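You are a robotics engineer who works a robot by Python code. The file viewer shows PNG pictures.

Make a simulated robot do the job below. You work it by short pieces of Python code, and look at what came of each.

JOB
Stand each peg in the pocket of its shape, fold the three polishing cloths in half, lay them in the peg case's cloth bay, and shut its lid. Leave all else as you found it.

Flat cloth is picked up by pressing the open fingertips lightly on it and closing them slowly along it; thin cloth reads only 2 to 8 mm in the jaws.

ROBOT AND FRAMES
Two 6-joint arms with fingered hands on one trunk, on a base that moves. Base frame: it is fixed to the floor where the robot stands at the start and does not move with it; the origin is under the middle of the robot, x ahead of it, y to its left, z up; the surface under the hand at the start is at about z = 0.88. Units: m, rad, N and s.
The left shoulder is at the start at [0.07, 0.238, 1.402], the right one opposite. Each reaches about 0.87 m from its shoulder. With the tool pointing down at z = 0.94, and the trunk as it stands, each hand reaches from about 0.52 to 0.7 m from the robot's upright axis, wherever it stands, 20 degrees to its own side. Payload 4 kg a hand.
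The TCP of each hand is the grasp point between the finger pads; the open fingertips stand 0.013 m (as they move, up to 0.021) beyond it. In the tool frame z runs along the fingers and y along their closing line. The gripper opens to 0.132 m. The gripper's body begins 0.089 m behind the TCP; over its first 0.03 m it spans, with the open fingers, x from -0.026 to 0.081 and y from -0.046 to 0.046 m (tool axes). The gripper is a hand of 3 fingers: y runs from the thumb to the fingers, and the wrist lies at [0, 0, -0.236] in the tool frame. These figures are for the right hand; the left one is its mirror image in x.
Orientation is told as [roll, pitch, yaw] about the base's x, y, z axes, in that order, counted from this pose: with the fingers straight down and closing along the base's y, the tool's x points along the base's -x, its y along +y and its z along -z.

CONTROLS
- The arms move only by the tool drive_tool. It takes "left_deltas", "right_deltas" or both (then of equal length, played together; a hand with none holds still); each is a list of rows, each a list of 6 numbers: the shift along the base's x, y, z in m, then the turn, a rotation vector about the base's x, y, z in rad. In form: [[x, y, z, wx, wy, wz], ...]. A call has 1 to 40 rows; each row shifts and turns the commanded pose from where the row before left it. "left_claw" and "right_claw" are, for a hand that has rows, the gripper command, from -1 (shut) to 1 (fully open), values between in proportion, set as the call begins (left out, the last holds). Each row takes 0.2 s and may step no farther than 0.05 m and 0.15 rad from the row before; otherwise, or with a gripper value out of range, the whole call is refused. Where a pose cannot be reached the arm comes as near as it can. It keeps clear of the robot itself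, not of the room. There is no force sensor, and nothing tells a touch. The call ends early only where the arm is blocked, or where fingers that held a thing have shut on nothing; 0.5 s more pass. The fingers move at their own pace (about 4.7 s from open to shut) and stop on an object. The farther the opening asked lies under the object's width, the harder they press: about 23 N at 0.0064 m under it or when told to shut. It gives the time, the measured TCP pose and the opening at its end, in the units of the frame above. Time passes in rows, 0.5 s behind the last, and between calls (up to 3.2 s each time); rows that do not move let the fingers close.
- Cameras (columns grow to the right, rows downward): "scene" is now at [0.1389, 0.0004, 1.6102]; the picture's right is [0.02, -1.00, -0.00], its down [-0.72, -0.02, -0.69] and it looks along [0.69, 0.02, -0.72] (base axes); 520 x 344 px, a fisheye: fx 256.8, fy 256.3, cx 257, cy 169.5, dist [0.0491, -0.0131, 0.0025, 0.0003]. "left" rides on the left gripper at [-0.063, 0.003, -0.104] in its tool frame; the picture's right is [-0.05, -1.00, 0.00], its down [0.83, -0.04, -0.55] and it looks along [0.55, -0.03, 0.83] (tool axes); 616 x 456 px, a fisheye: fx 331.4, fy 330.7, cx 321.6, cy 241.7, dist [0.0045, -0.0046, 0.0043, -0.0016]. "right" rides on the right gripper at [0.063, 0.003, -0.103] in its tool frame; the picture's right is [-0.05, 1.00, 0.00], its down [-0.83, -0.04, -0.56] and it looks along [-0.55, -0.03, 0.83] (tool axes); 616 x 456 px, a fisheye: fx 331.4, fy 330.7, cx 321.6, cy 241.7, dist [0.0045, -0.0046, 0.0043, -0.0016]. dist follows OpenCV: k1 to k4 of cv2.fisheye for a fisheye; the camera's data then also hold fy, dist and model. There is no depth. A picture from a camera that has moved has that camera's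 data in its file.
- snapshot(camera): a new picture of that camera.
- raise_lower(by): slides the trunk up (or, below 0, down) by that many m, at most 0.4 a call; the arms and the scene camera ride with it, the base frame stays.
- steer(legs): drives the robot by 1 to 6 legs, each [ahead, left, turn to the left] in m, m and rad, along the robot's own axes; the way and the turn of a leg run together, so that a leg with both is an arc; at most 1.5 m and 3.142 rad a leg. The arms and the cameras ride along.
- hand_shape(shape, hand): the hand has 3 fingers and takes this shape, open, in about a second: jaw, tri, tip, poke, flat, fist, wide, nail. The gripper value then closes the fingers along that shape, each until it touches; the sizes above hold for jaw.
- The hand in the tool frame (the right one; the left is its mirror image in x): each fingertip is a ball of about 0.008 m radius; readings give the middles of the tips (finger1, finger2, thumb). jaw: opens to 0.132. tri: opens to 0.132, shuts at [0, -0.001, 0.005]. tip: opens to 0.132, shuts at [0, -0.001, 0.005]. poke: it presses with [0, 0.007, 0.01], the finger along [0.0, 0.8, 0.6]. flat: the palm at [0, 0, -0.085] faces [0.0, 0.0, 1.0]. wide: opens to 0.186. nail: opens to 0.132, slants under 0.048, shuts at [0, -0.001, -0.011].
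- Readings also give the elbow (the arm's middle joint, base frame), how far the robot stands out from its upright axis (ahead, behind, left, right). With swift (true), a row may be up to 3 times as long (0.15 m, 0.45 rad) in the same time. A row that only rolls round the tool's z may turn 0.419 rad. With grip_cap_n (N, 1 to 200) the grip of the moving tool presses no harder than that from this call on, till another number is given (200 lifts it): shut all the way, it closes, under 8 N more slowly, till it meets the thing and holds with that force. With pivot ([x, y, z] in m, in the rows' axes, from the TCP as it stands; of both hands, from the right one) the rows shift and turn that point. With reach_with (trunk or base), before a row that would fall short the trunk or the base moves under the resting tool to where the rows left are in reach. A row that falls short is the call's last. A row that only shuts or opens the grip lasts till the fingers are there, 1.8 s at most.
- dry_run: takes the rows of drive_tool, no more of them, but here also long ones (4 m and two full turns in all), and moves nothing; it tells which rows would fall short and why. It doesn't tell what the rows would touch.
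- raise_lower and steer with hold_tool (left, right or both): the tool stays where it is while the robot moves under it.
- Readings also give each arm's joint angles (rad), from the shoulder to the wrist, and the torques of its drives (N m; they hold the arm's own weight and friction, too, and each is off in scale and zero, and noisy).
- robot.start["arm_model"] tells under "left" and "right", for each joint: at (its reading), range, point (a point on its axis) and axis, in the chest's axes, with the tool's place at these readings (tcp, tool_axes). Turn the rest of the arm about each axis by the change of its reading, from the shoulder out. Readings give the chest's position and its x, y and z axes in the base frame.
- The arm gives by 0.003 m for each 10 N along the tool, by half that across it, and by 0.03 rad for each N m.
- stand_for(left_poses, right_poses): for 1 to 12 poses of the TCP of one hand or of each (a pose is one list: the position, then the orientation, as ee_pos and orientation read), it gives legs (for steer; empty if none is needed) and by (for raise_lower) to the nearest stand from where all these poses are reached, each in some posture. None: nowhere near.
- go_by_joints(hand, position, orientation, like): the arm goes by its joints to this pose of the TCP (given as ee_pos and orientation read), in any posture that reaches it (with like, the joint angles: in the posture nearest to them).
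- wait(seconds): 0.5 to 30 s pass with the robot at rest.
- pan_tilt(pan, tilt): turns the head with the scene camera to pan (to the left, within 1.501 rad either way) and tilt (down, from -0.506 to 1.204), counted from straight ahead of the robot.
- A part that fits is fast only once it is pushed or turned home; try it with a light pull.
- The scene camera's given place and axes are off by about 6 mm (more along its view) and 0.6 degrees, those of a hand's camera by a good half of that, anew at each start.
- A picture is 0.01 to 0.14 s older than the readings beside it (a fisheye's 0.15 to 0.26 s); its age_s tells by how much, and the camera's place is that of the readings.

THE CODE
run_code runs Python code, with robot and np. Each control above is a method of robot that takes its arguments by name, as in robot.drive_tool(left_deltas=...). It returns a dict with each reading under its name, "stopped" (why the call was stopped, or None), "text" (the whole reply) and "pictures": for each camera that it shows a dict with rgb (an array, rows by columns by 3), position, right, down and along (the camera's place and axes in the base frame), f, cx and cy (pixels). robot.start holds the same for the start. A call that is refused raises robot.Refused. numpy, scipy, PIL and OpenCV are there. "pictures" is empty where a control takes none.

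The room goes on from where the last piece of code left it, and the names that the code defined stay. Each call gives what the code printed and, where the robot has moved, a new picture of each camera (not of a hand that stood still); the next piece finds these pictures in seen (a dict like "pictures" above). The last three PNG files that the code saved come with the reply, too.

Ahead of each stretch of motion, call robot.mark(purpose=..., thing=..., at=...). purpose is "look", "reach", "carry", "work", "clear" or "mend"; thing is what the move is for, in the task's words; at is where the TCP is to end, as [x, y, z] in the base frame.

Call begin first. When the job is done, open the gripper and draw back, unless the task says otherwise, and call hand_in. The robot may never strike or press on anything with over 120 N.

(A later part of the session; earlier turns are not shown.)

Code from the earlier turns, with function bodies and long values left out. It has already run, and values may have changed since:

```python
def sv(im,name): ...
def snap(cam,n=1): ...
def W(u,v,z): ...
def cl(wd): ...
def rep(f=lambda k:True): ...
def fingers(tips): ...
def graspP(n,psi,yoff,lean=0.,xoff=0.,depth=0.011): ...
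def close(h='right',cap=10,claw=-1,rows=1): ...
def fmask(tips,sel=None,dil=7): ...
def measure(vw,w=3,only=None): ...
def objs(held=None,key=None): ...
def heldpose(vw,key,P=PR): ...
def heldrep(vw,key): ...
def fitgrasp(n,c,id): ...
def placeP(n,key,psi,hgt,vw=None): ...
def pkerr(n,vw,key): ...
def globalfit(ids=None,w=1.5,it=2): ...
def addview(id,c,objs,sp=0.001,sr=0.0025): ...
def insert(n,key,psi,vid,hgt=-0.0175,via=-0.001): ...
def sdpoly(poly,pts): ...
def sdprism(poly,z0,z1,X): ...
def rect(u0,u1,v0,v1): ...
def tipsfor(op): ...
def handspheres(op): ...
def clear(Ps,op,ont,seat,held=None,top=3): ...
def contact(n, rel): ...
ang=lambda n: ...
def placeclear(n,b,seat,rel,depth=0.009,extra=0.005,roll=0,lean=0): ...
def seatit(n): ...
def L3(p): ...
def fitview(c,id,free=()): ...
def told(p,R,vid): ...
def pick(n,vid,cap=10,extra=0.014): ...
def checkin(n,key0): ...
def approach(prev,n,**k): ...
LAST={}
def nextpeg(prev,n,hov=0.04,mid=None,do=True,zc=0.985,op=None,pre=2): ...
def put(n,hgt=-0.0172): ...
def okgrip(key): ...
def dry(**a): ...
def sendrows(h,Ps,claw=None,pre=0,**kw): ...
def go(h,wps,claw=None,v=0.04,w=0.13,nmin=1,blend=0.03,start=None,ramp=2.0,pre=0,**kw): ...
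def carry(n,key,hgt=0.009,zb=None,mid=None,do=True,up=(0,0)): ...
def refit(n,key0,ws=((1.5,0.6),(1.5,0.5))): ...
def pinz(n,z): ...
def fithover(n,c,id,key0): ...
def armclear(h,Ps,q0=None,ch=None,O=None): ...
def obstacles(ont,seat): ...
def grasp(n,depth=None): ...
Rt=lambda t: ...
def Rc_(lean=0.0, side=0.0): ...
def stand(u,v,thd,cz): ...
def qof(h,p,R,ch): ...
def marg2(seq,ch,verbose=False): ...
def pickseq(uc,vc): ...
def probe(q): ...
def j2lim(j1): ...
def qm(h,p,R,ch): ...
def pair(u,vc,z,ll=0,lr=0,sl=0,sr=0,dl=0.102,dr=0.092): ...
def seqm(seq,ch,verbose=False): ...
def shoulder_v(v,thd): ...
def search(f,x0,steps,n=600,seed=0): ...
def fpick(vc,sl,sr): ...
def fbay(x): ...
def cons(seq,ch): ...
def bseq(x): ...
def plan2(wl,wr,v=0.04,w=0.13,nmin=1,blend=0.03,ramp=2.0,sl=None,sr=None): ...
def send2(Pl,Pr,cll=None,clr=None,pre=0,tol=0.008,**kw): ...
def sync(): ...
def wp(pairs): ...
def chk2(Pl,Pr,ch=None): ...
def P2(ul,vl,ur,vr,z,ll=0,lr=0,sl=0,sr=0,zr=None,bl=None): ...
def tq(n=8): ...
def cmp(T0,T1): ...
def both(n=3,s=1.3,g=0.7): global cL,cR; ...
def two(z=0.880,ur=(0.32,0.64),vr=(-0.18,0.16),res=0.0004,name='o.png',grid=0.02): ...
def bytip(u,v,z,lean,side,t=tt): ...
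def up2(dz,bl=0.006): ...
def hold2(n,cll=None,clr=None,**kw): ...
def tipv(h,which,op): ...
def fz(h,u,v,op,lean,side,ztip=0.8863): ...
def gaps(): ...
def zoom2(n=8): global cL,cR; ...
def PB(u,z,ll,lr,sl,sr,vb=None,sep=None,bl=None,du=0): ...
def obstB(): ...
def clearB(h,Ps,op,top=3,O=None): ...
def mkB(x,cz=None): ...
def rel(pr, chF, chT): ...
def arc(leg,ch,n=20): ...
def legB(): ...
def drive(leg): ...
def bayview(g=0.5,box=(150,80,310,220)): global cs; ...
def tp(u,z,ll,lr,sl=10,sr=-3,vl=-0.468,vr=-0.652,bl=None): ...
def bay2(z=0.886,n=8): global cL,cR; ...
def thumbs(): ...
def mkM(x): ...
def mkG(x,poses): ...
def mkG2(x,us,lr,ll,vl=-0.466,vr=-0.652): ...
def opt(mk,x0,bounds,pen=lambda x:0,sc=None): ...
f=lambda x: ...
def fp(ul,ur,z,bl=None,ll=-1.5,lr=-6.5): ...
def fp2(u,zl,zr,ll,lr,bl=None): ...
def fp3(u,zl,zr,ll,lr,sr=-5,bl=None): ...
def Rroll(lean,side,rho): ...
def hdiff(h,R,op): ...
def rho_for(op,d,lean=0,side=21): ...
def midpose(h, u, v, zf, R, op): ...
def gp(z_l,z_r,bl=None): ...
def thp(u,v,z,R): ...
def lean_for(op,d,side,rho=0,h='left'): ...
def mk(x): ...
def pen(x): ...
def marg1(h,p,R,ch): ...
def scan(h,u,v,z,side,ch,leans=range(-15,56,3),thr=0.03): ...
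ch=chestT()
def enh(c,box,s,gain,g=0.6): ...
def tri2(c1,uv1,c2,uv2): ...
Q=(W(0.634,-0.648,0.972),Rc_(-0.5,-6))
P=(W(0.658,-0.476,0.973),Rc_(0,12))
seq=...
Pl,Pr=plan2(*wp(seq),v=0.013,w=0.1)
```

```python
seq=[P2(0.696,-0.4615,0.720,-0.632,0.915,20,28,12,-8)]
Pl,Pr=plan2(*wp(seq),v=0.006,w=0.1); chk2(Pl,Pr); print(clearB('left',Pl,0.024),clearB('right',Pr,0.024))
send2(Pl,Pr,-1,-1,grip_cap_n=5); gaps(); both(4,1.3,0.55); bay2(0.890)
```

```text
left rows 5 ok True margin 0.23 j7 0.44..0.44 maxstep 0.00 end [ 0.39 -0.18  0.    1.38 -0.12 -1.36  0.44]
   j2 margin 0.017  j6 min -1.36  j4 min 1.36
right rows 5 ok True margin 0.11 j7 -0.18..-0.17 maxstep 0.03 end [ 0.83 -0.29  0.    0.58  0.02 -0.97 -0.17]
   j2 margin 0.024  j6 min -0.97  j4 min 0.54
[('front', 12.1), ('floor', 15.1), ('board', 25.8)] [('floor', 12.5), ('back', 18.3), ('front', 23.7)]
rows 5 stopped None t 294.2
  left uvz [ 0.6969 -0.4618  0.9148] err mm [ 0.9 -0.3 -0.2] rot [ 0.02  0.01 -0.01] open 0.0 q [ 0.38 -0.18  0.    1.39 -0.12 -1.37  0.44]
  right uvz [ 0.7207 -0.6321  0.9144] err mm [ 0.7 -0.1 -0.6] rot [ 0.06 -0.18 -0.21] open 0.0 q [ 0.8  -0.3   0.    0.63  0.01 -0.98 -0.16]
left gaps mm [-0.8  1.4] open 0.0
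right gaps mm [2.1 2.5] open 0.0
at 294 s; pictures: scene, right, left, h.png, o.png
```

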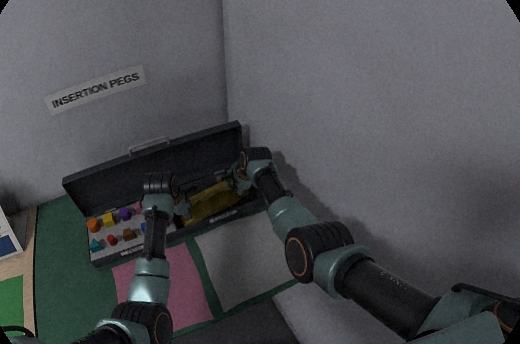

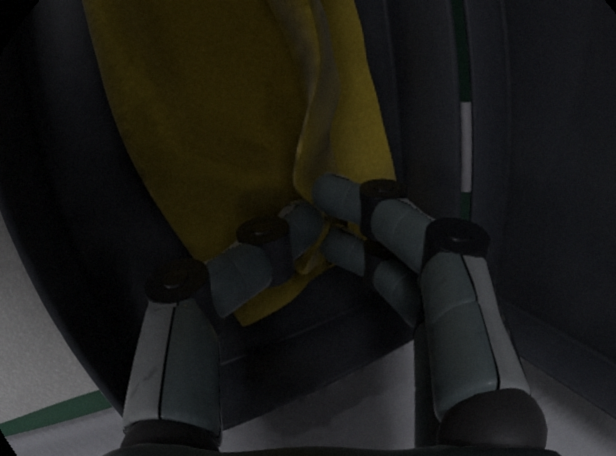

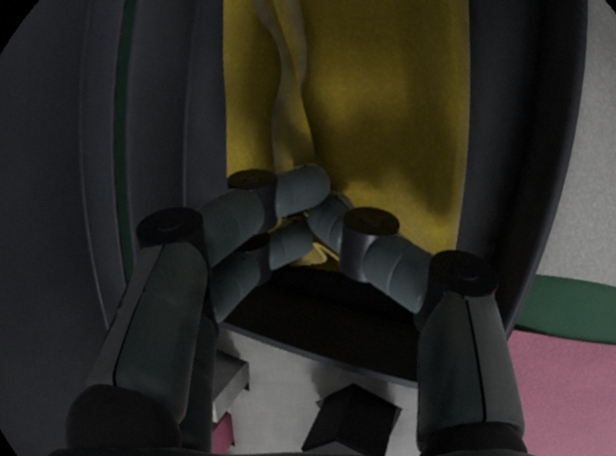

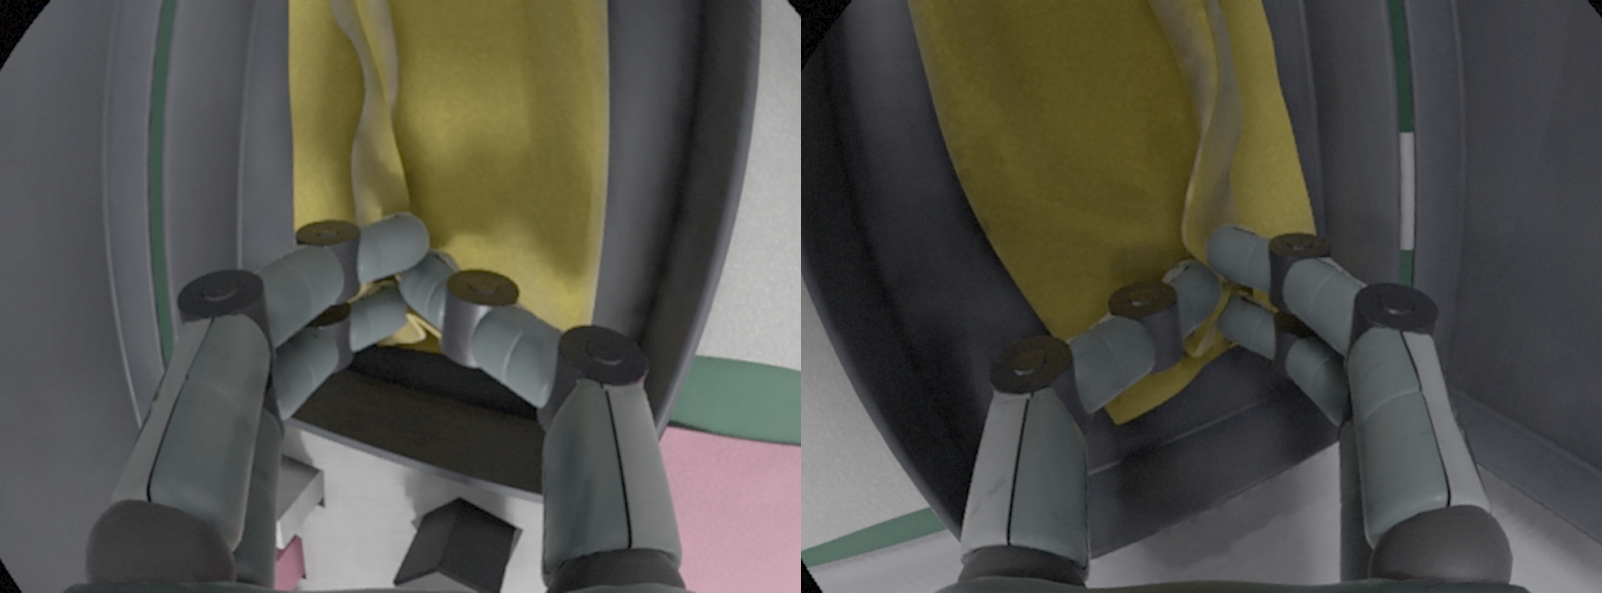

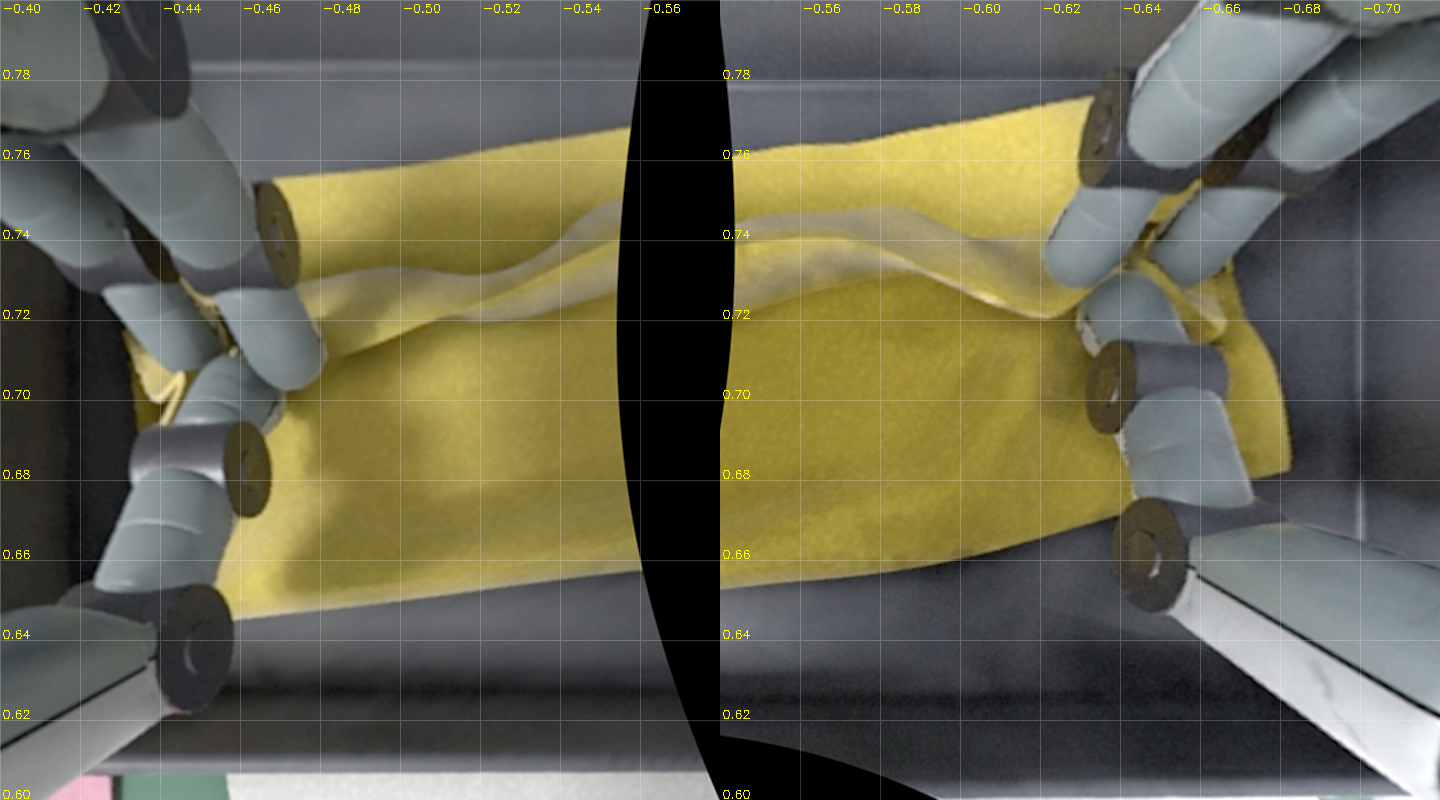

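```python
cR=snap('right',20); sv(enh(cR,(150,140,420,360),5,3.2),'z.png')
cs=snap('scene',30); sv(enh(cs,(200,160,270,220),14,2.2),'s.png')
```

```text
at 294 s; pictures: z.png, s.png
```

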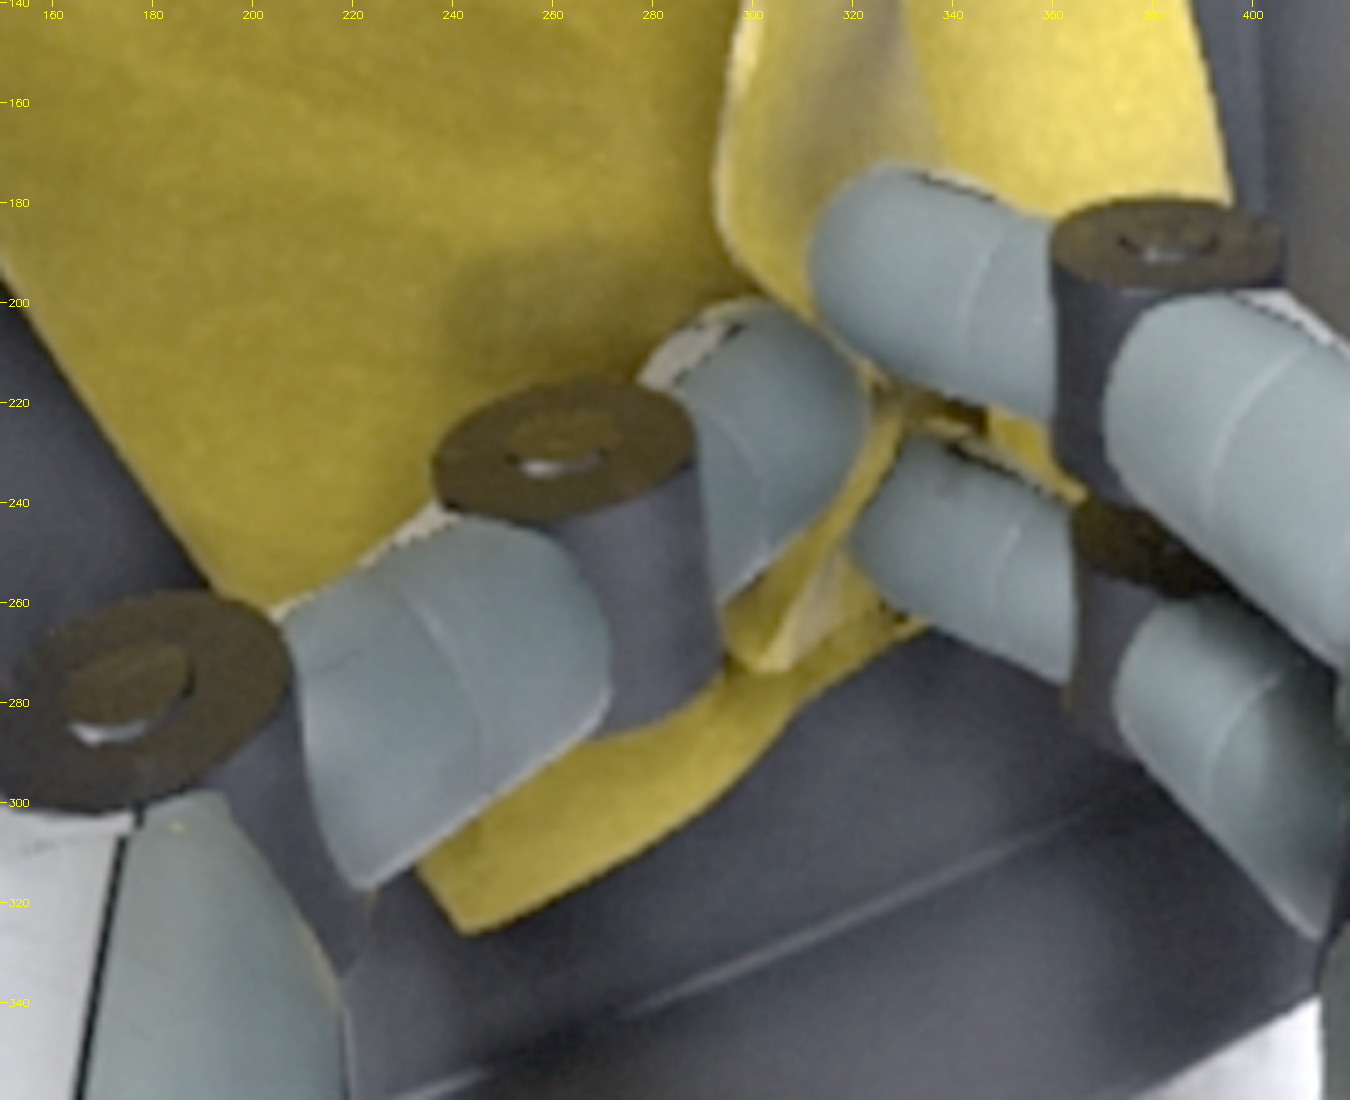

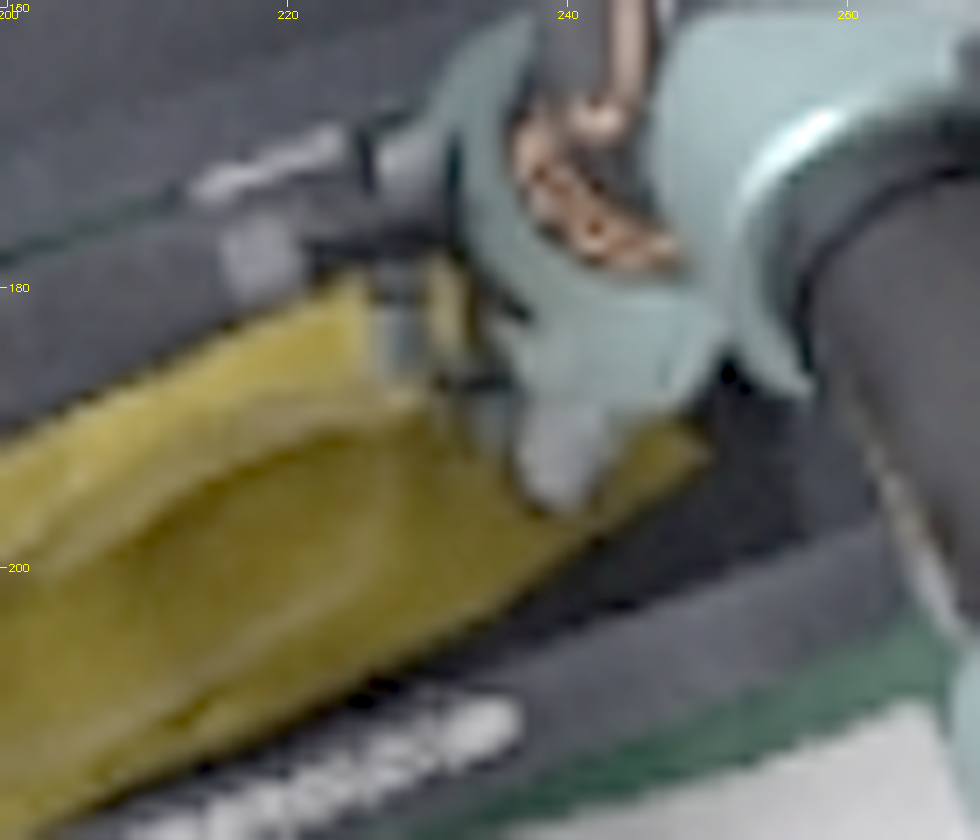

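```python
seq=[P2(0.680,-0.466,0.695,-0.638,0.948,11,17,12,-7,zr=0.955,bl=0.01),P2(0.652,-0.472,0.652,-0.644,0.962,0,4,12,-6,zr=0.970)]
Pl,Pr=plan2(*wp(seq),v=0.016,w=0.1); chk2(Pl,Pr); print(clearB('left',Pl,0.004),clearB('right',Pr,0.004))
send2(Pl,Pr,-1,-1,grip_cap_n=5); gaps(); bayview(0.55,(150,130,300,250)); bay2(0.890)
```

```text
left rows 8 ok True margin 0.21 j7 0.43..0.46 maxstep 0.07 end [ 0.55 -0.16  0.    1.33  0.06 -1.79  0.46]
   j2 margin 0.017  j6 min -1.79  j4 min 1.33
right rows 8 ok True margin 0.10 j7 -0.17..-0.12 maxstep 0.10 end [ 0.94 -0.3   0.    0.64 -0.06 -1.54 -0.12]
   j2 margin 0.022  j6 min -1.54  j4 min 0.58
[('front', 15.1), ('floor', 18.4), ('board', 25.6)] [('floor', 17.2), ('room', 23.4), ('front', 27.3)]
rows 8 stopped None t 296.3
  left uvz [ 0.653  -0.4721  0.9618] err mm [ 1.  -0.1 -0.2] rot [-0.09 -0.02 -0.13] open 0.0 q [ 0.54 -0.15  0.    1.35  0.06 -1.8   0.45]
  right uvz [ 0.6528 -0.644   0.9704] err mm [0.8 0.  0.4] rot [ 0.02 -0.01 -0.3 ] open 0.0 q [ 0.92 -0.3   0.    0.68 -0.07 -1.56 -0.12]
left gaps mm [-0.8  1.4] open 0.0
right gaps mm [1.3 2.5] open 0.0
at 296 s; pictures: scene, right, left, h.png, s.png, o.png
```

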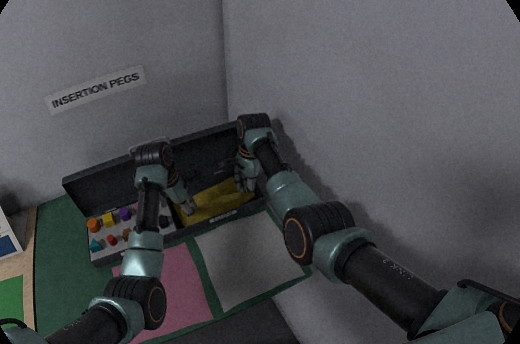

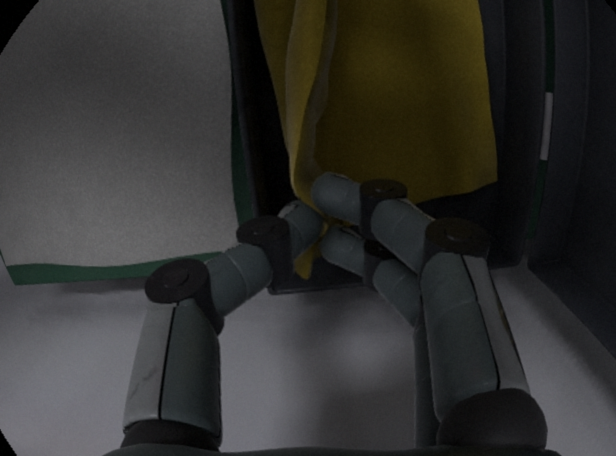

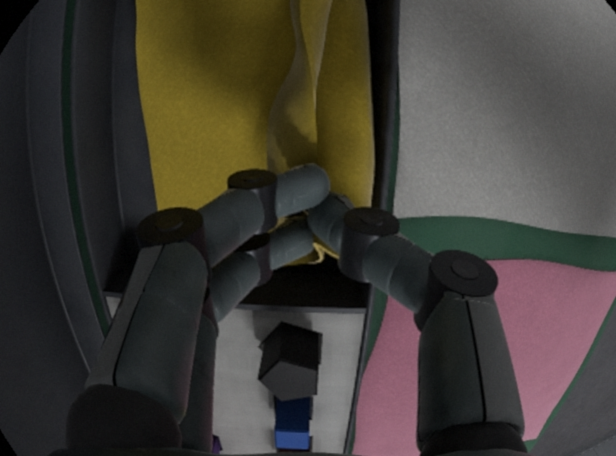

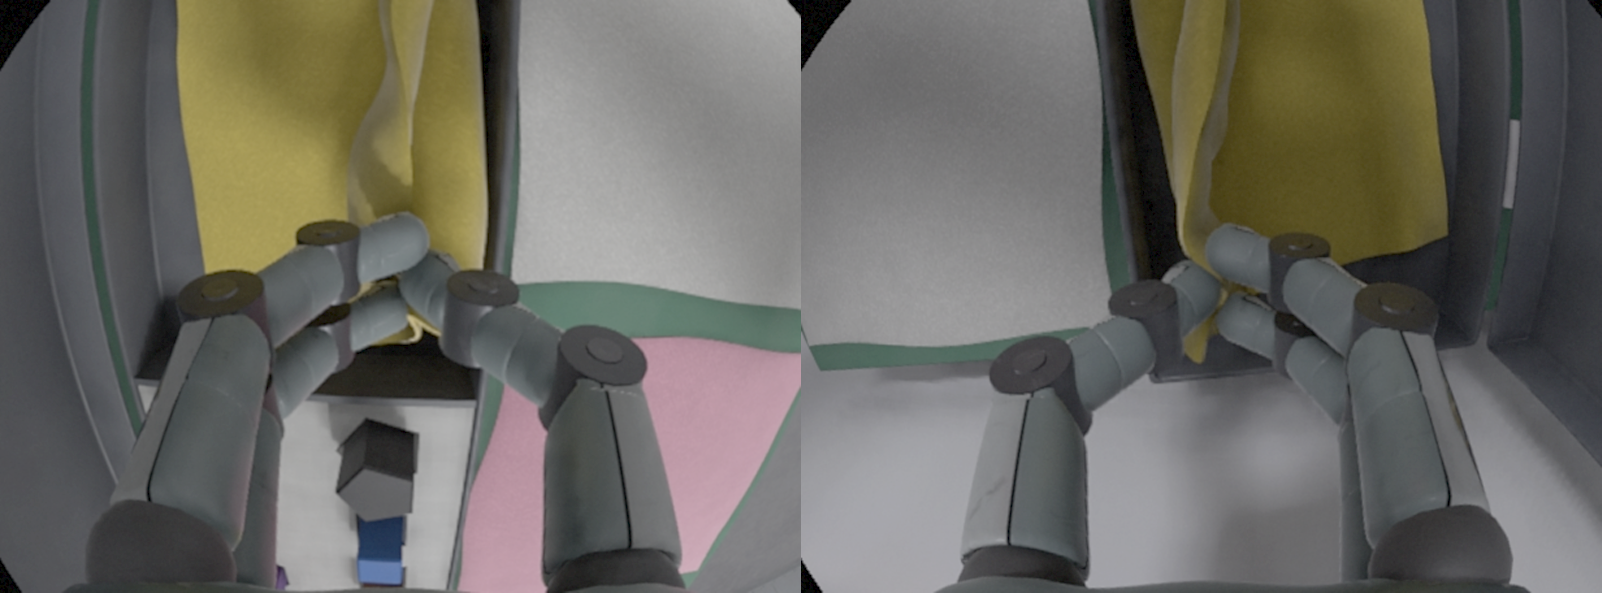

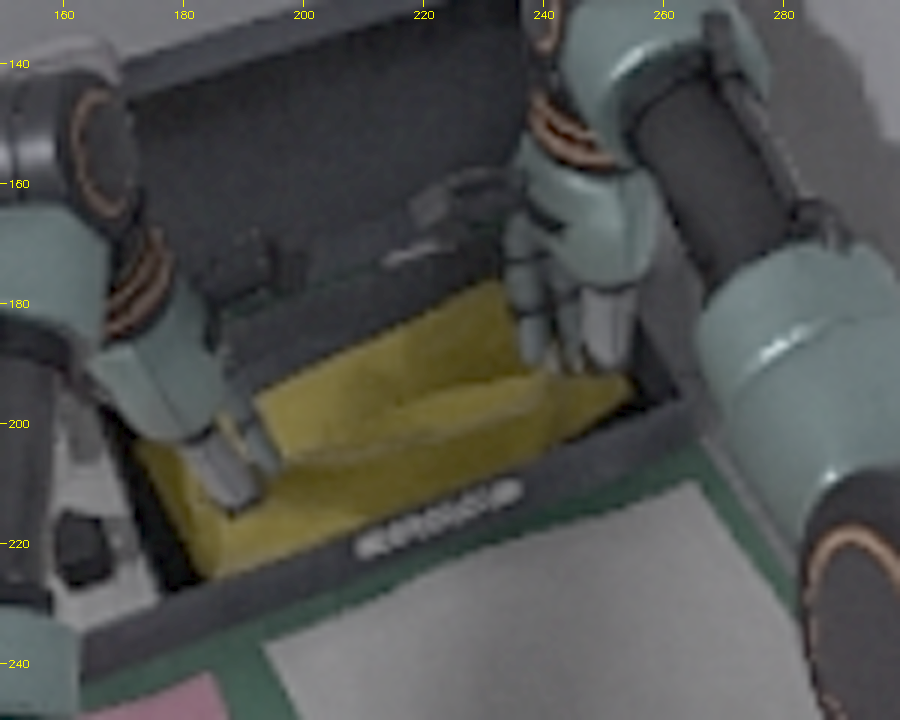

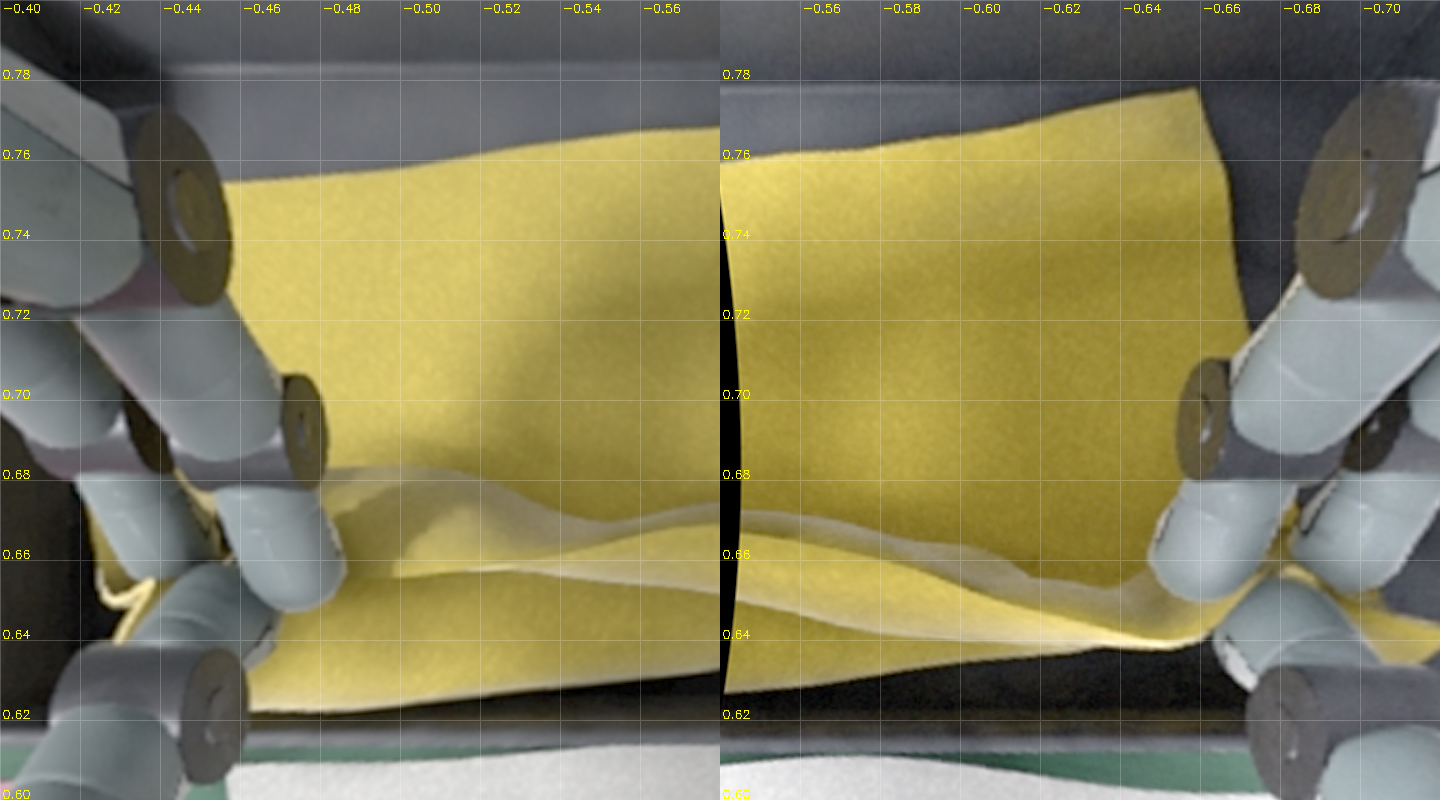

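```python
seq=[P2(0.672,-0.467,0.680,-0.638,0.945,8,13,12,-7,zr=0.950,bl=0.01),P2(0.686,-0.463,0.702,-0.634,0.927,15,21,12,-8,zr=0.929)]
Pl,Pr=plan2(*wp(seq),v=0.012,w=0.1); chk2(Pl,Pr); print(clearB('left',Pl,0.004),clearB('right',Pr,0.004))
send2(Pl,Pr,-1,-1,grip_cap_n=5); gaps(); bayview(0.55,(150,130,300,250)); bay2(0.890)
```

```text
left rows 8 ok True margin 0.21 j7 0.43..0.46 maxstep 0.05 end [ 0.43 -0.17  0.    1.38 -0.07 -1.48  0.43]
   j2 margin 0.033  j6 min -1.79  j4 min 1.33
right rows 8 ok True margin 0.10 j7 -0.15..-0.12 maxstep 0.07 end [ 0.85 -0.29  0.    0.62  0.   -1.15 -0.15]
   j2 margin 0.027  j6 min -1.55  j4 min 0.62
[('front', 22.9), ('board', 30.5), ('floor', 31.2)] [('room', 23.4), ('front', 29.2), ('floor', 32.2)]
rows 8 stopped None t 298.6
  left uvz [ 0.6867 -0.4637  0.9275] err mm [ 0.7 -0.7  0.5] rot [ 0.2   0.03 -0.01] open 0.0 q [ 0.42 -0.17  0.    1.4  -0.08 -1.49  0.43]
  right uvz [ 0.7022 -0.6333  0.9285] err mm [ 0.2  0.7 -0.5] rot [ 0.06 -0.19  0.08] open 0.0 q [ 0.83 -0.3   0.    0.67 -0.01 -1.17 -0.15]
left gaps mm [-0.8  1.4] open 0.0
right gaps mm [1.9 2.5] open 0.0
at 299 s; pictures: scene, right, left, h.png, s.png, o.png
```

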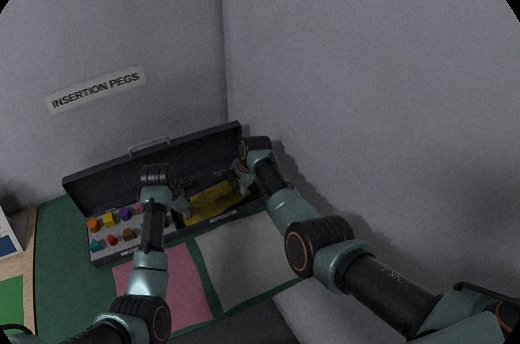

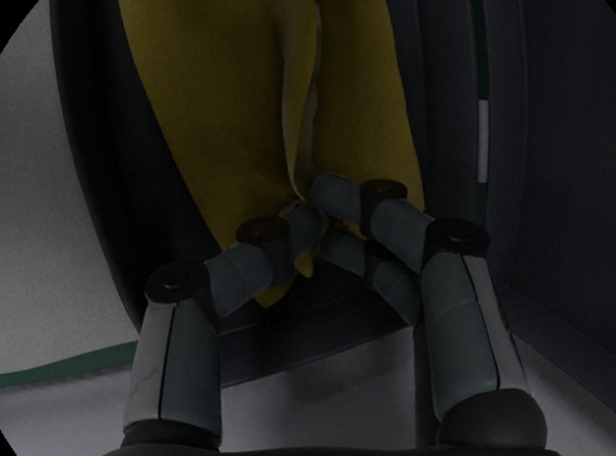

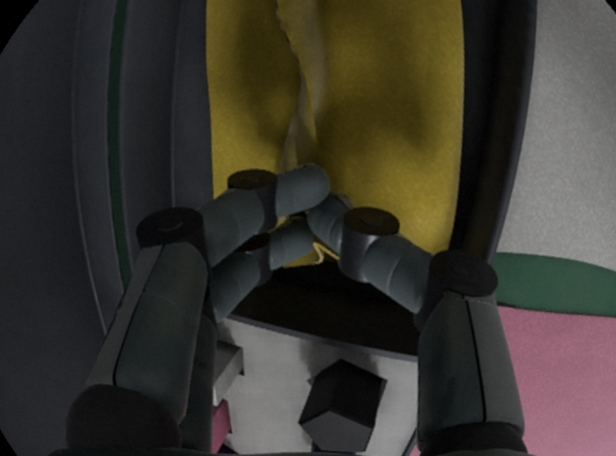

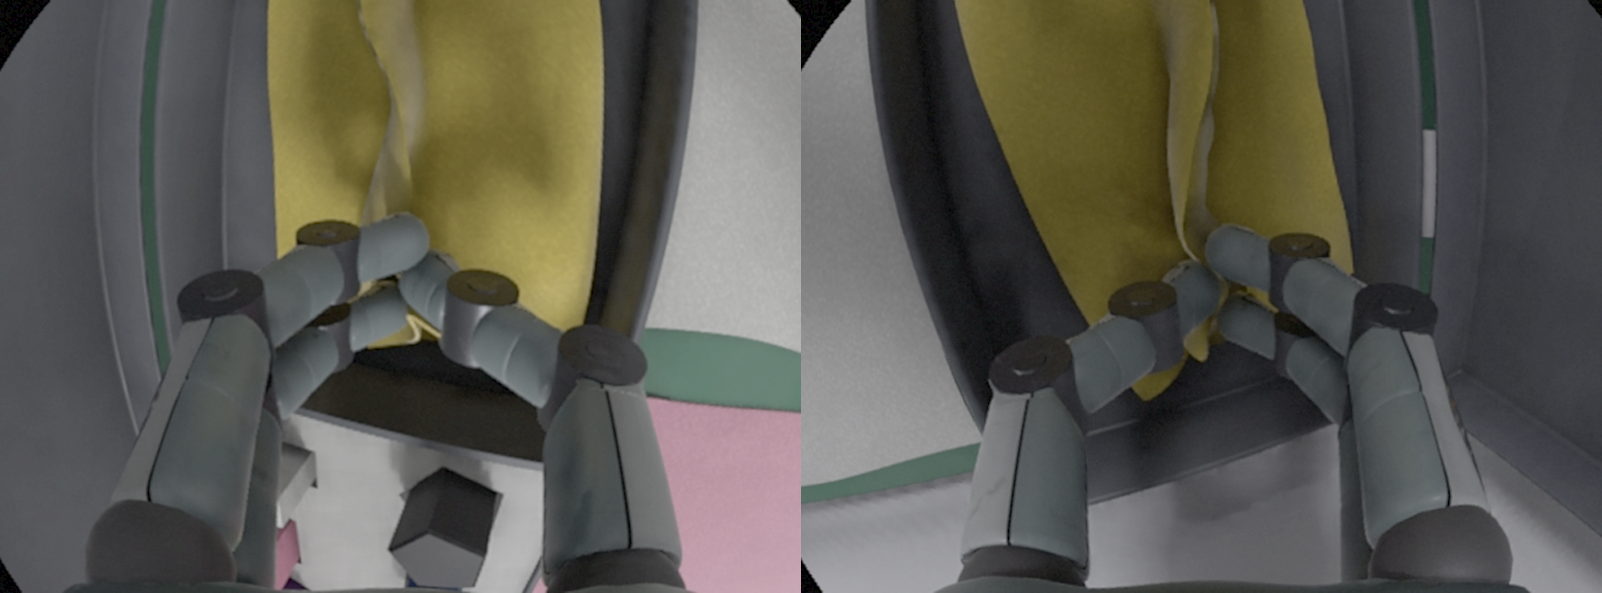

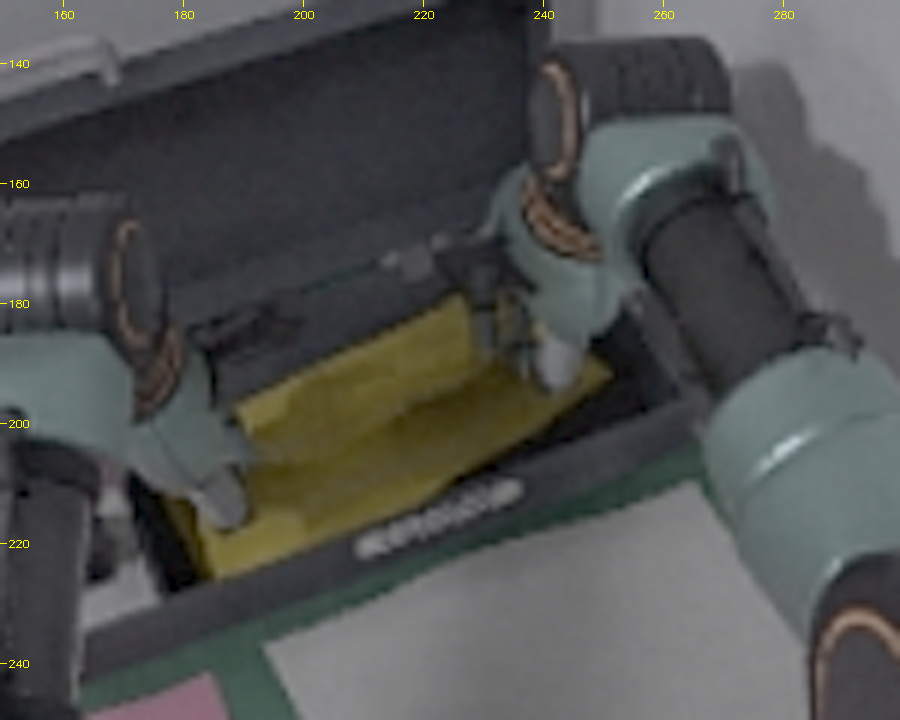

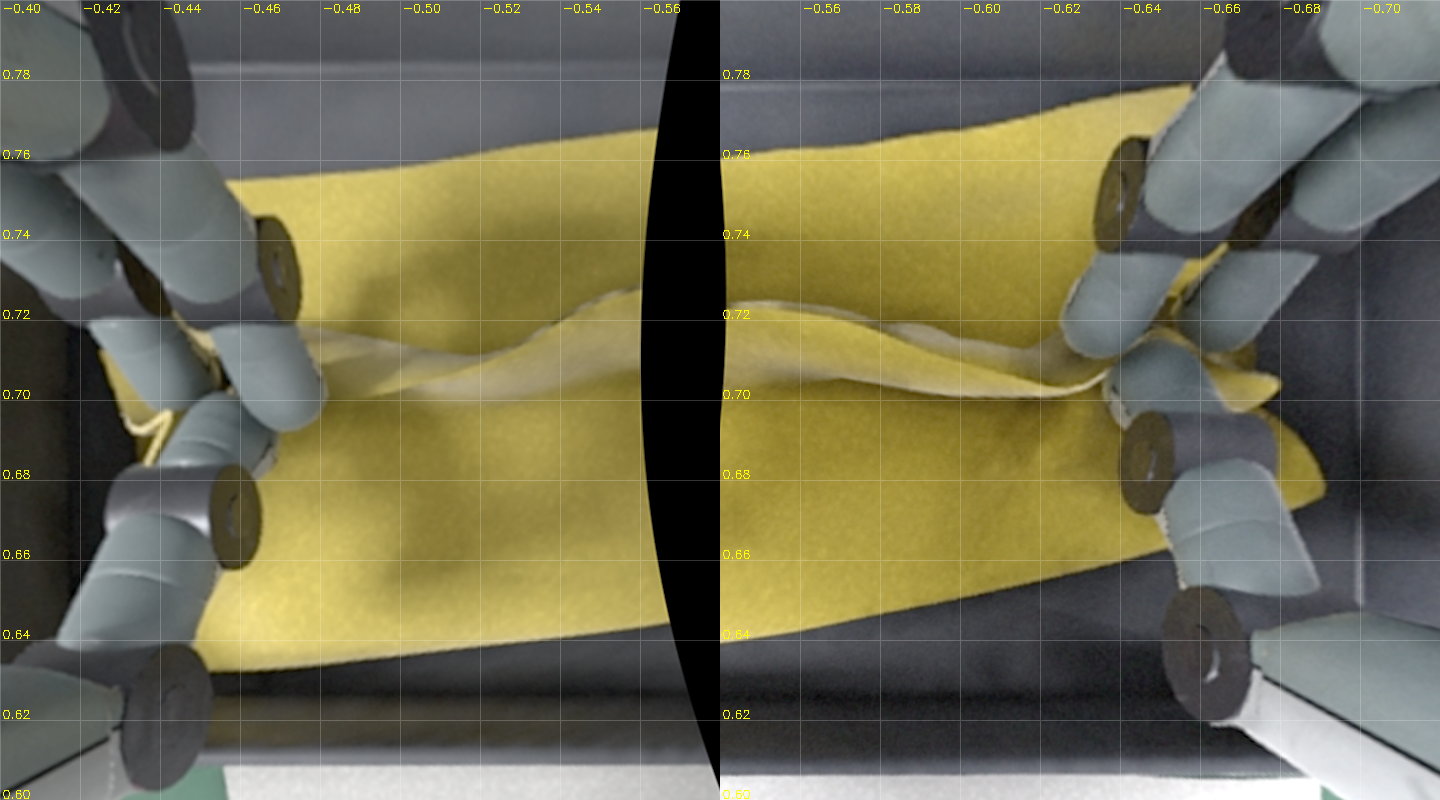

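```python
seq=[P2(0.700,-0.461,0.713,-0.632,0.927,20,25.5,12,-8,zr=0.928,bl=0.003),P2(0.696,-0.461,0.710,-0.632,0.914,19.5,25.5,12,-8)]
Pl,Pr=plan2(*wp(seq),v=0.007,w=0.1); chk2(Pl,Pr); print(clearB('left',Pl,0.024),clearB('right',Pr,0.024))
send2(Pl,Pr,-1,-1,grip_cap_n=5); gaps(); both(4,1.3,0.55); bay2(0.890)
```

```text
left rows 6 ok True margin 0.23 j7 0.43..0.44 maxstep 0.05 end [ 0.39 -0.17  0.    1.37 -0.11 -1.37  0.44]
   j2 margin 0.021  j6 min -1.48  j4 min 1.37
right rows 6 ok True margin 0.11 j7 -0.17..-0.15 maxstep 0.04 end [ 0.81 -0.29  0.    0.62  0.01 -1.03 -0.17]
   j2 margin 0.014  j6 min -1.15  j4 min 0.62
[('front', 11.9), ('floor', 14.3), ('board', 25.0)] [('floor', 12.3), ('front', 16.1), ('room', 27.3)]
rows 6 stopped None t 300.3
  left uvz [ 0.6964 -0.4614  0.9142] err mm [ 0.4 -0.4  0.2] rot [0.01 0.08 0.09] open 0.0 q [ 0.39 -0.17  0.    1.38 -0.11 -1.38  0.44]
  right uvz [ 0.7103 -0.6319  0.9142] err mm [0.3 0.1 0.2] rot [ 0.08  0.02 -0.01] open 0.0 q [ 0.79 -0.3   0.    0.65  0.   -1.05 -0.17]
left gaps mm [-0.8  1.4] open 0.0
right gaps mm [1.9 2.5] open 0.0
at 300 s; pictures: scene, right, left, h.png, o.png
```

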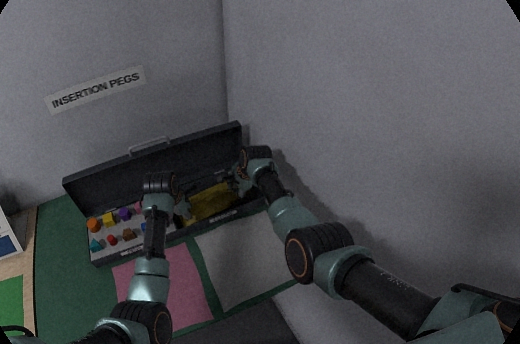

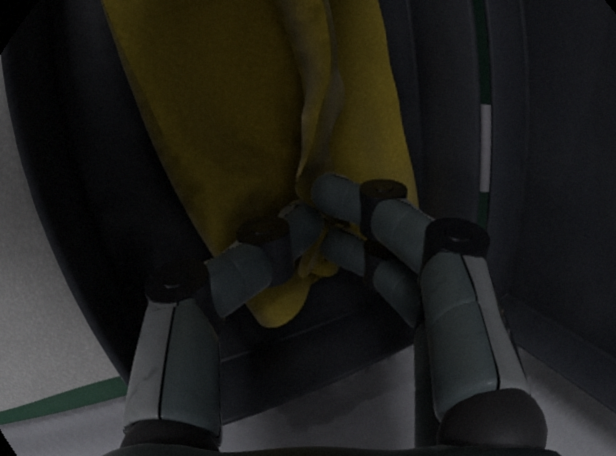

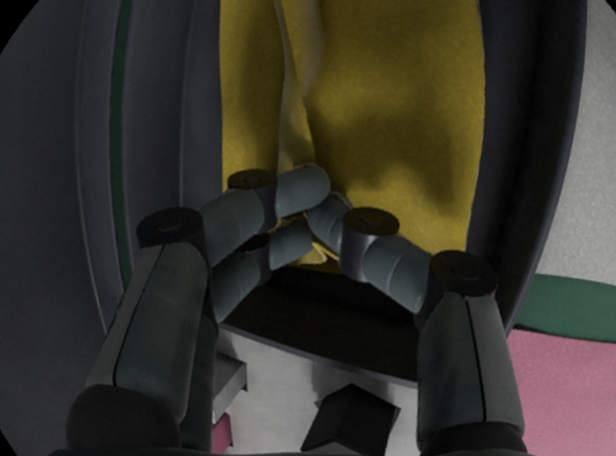

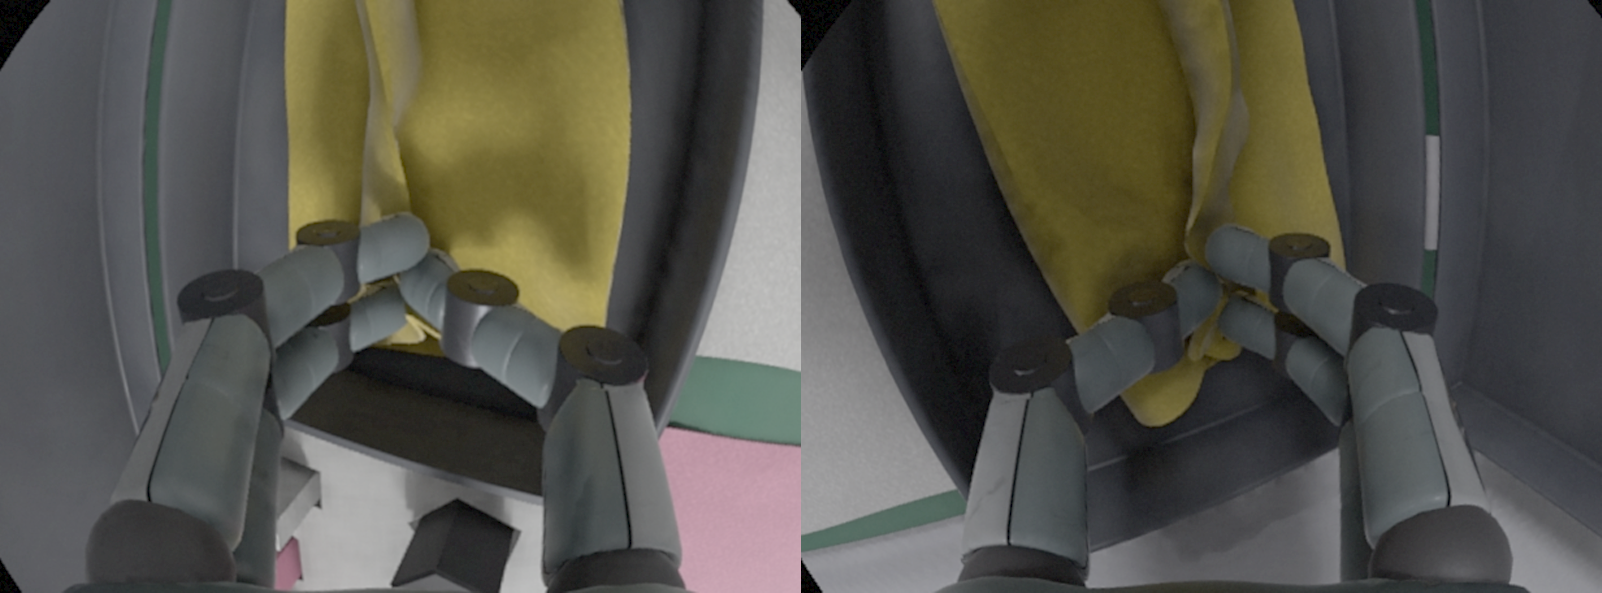

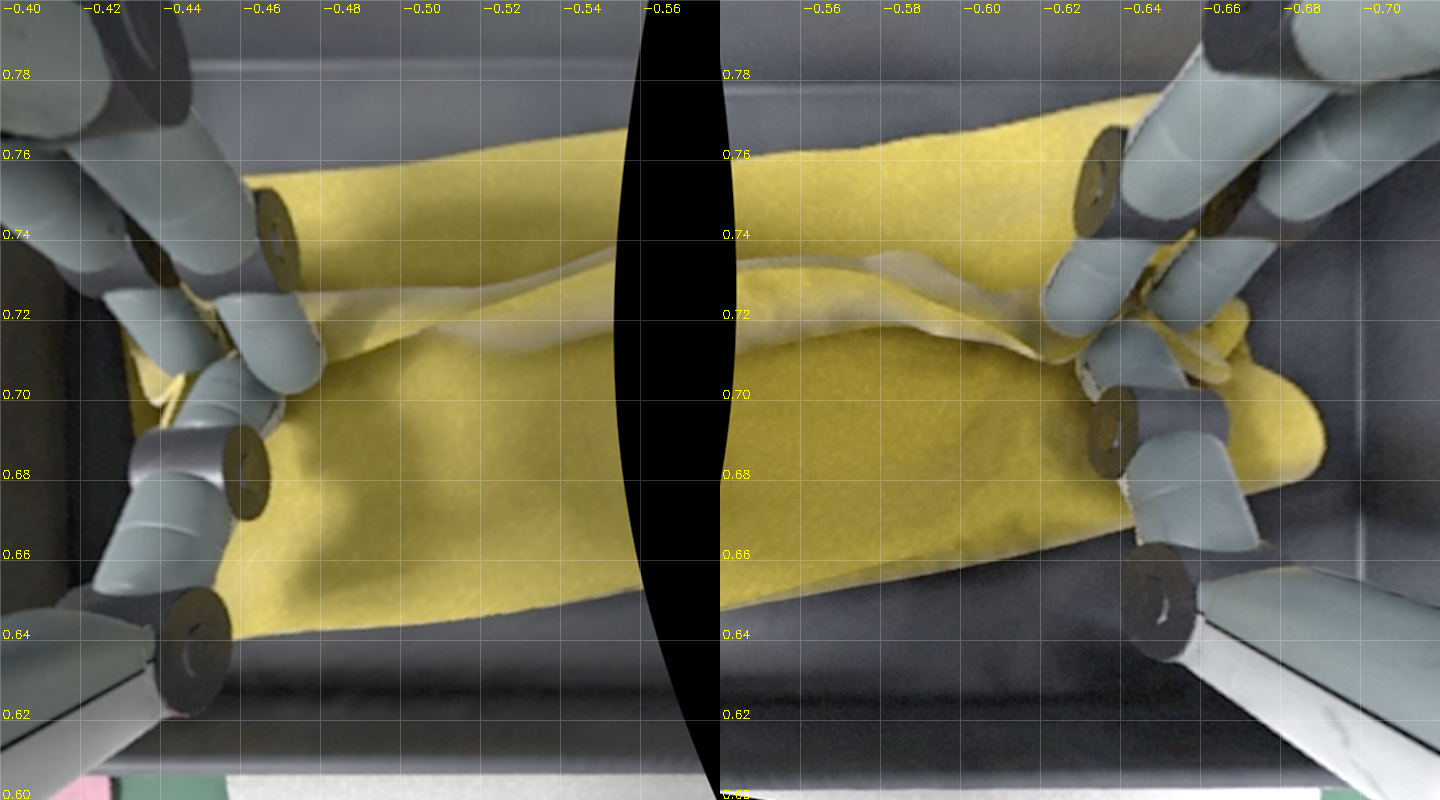

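```python
robot.mark(purpose='clear',thing='yellow polishing cloth (let go)',at=[float(v) for v in LAST['left'][0]+[0,0,0.01]])
Pl,Pr=plan2(*wp([up2(0.004)]),nmin=5,ramp=0.5); chk2(Pl,Pr)
send2(Pl,Pr,cl(0.026),cl(0.026),grip_cap_n=5); gaps(); bayview(0.55,(150,130,300,250)); bay2(0.890)
```

```text
left rows 5 ok True margin 0.23 j7 0.44..0.44 maxstep 0.00 end [ 0.4  -0.17  0.    1.38 -0.11 -1.38  0.44]
   j2 margin 0.021  j6 min -1.38  j4 min 1.37
right rows 5 ok True margin 0.11 j7 -0.17..-0.16 maxstep 0.00 end [ 0.81 -0.29  0.    0.64  0.01 -1.05 -0.16]
   j2 margin 0.017  j6 min -1.05  j4 min 0.61
rows 5 stopped None t 302.4
  left uvz [ 0.697  -0.4613  0.918 ] err mm [ 1.  -0.3  0. ] rot [0.08 0.04 0.1 ] open 0.0271 q [ 0.39 -0.17  0.    1.39 -0.11 -1.39  0.44]
  right uvz [ 0.7106 -0.6312  0.9178] err mm [ 0.6  0.8 -0.2] rot [ 0.08  0.02 -0.01] open 0.0261 q [ 0.79 -0.3   0.    0.67  0.   -1.06 -0.16]
left gaps mm [28.8 28.8] open 0.0271
right gaps mm [29.2 27.8] open 0.0261
at 302 s; pictures: scene, right, left, h.png, s.png, o.png
```

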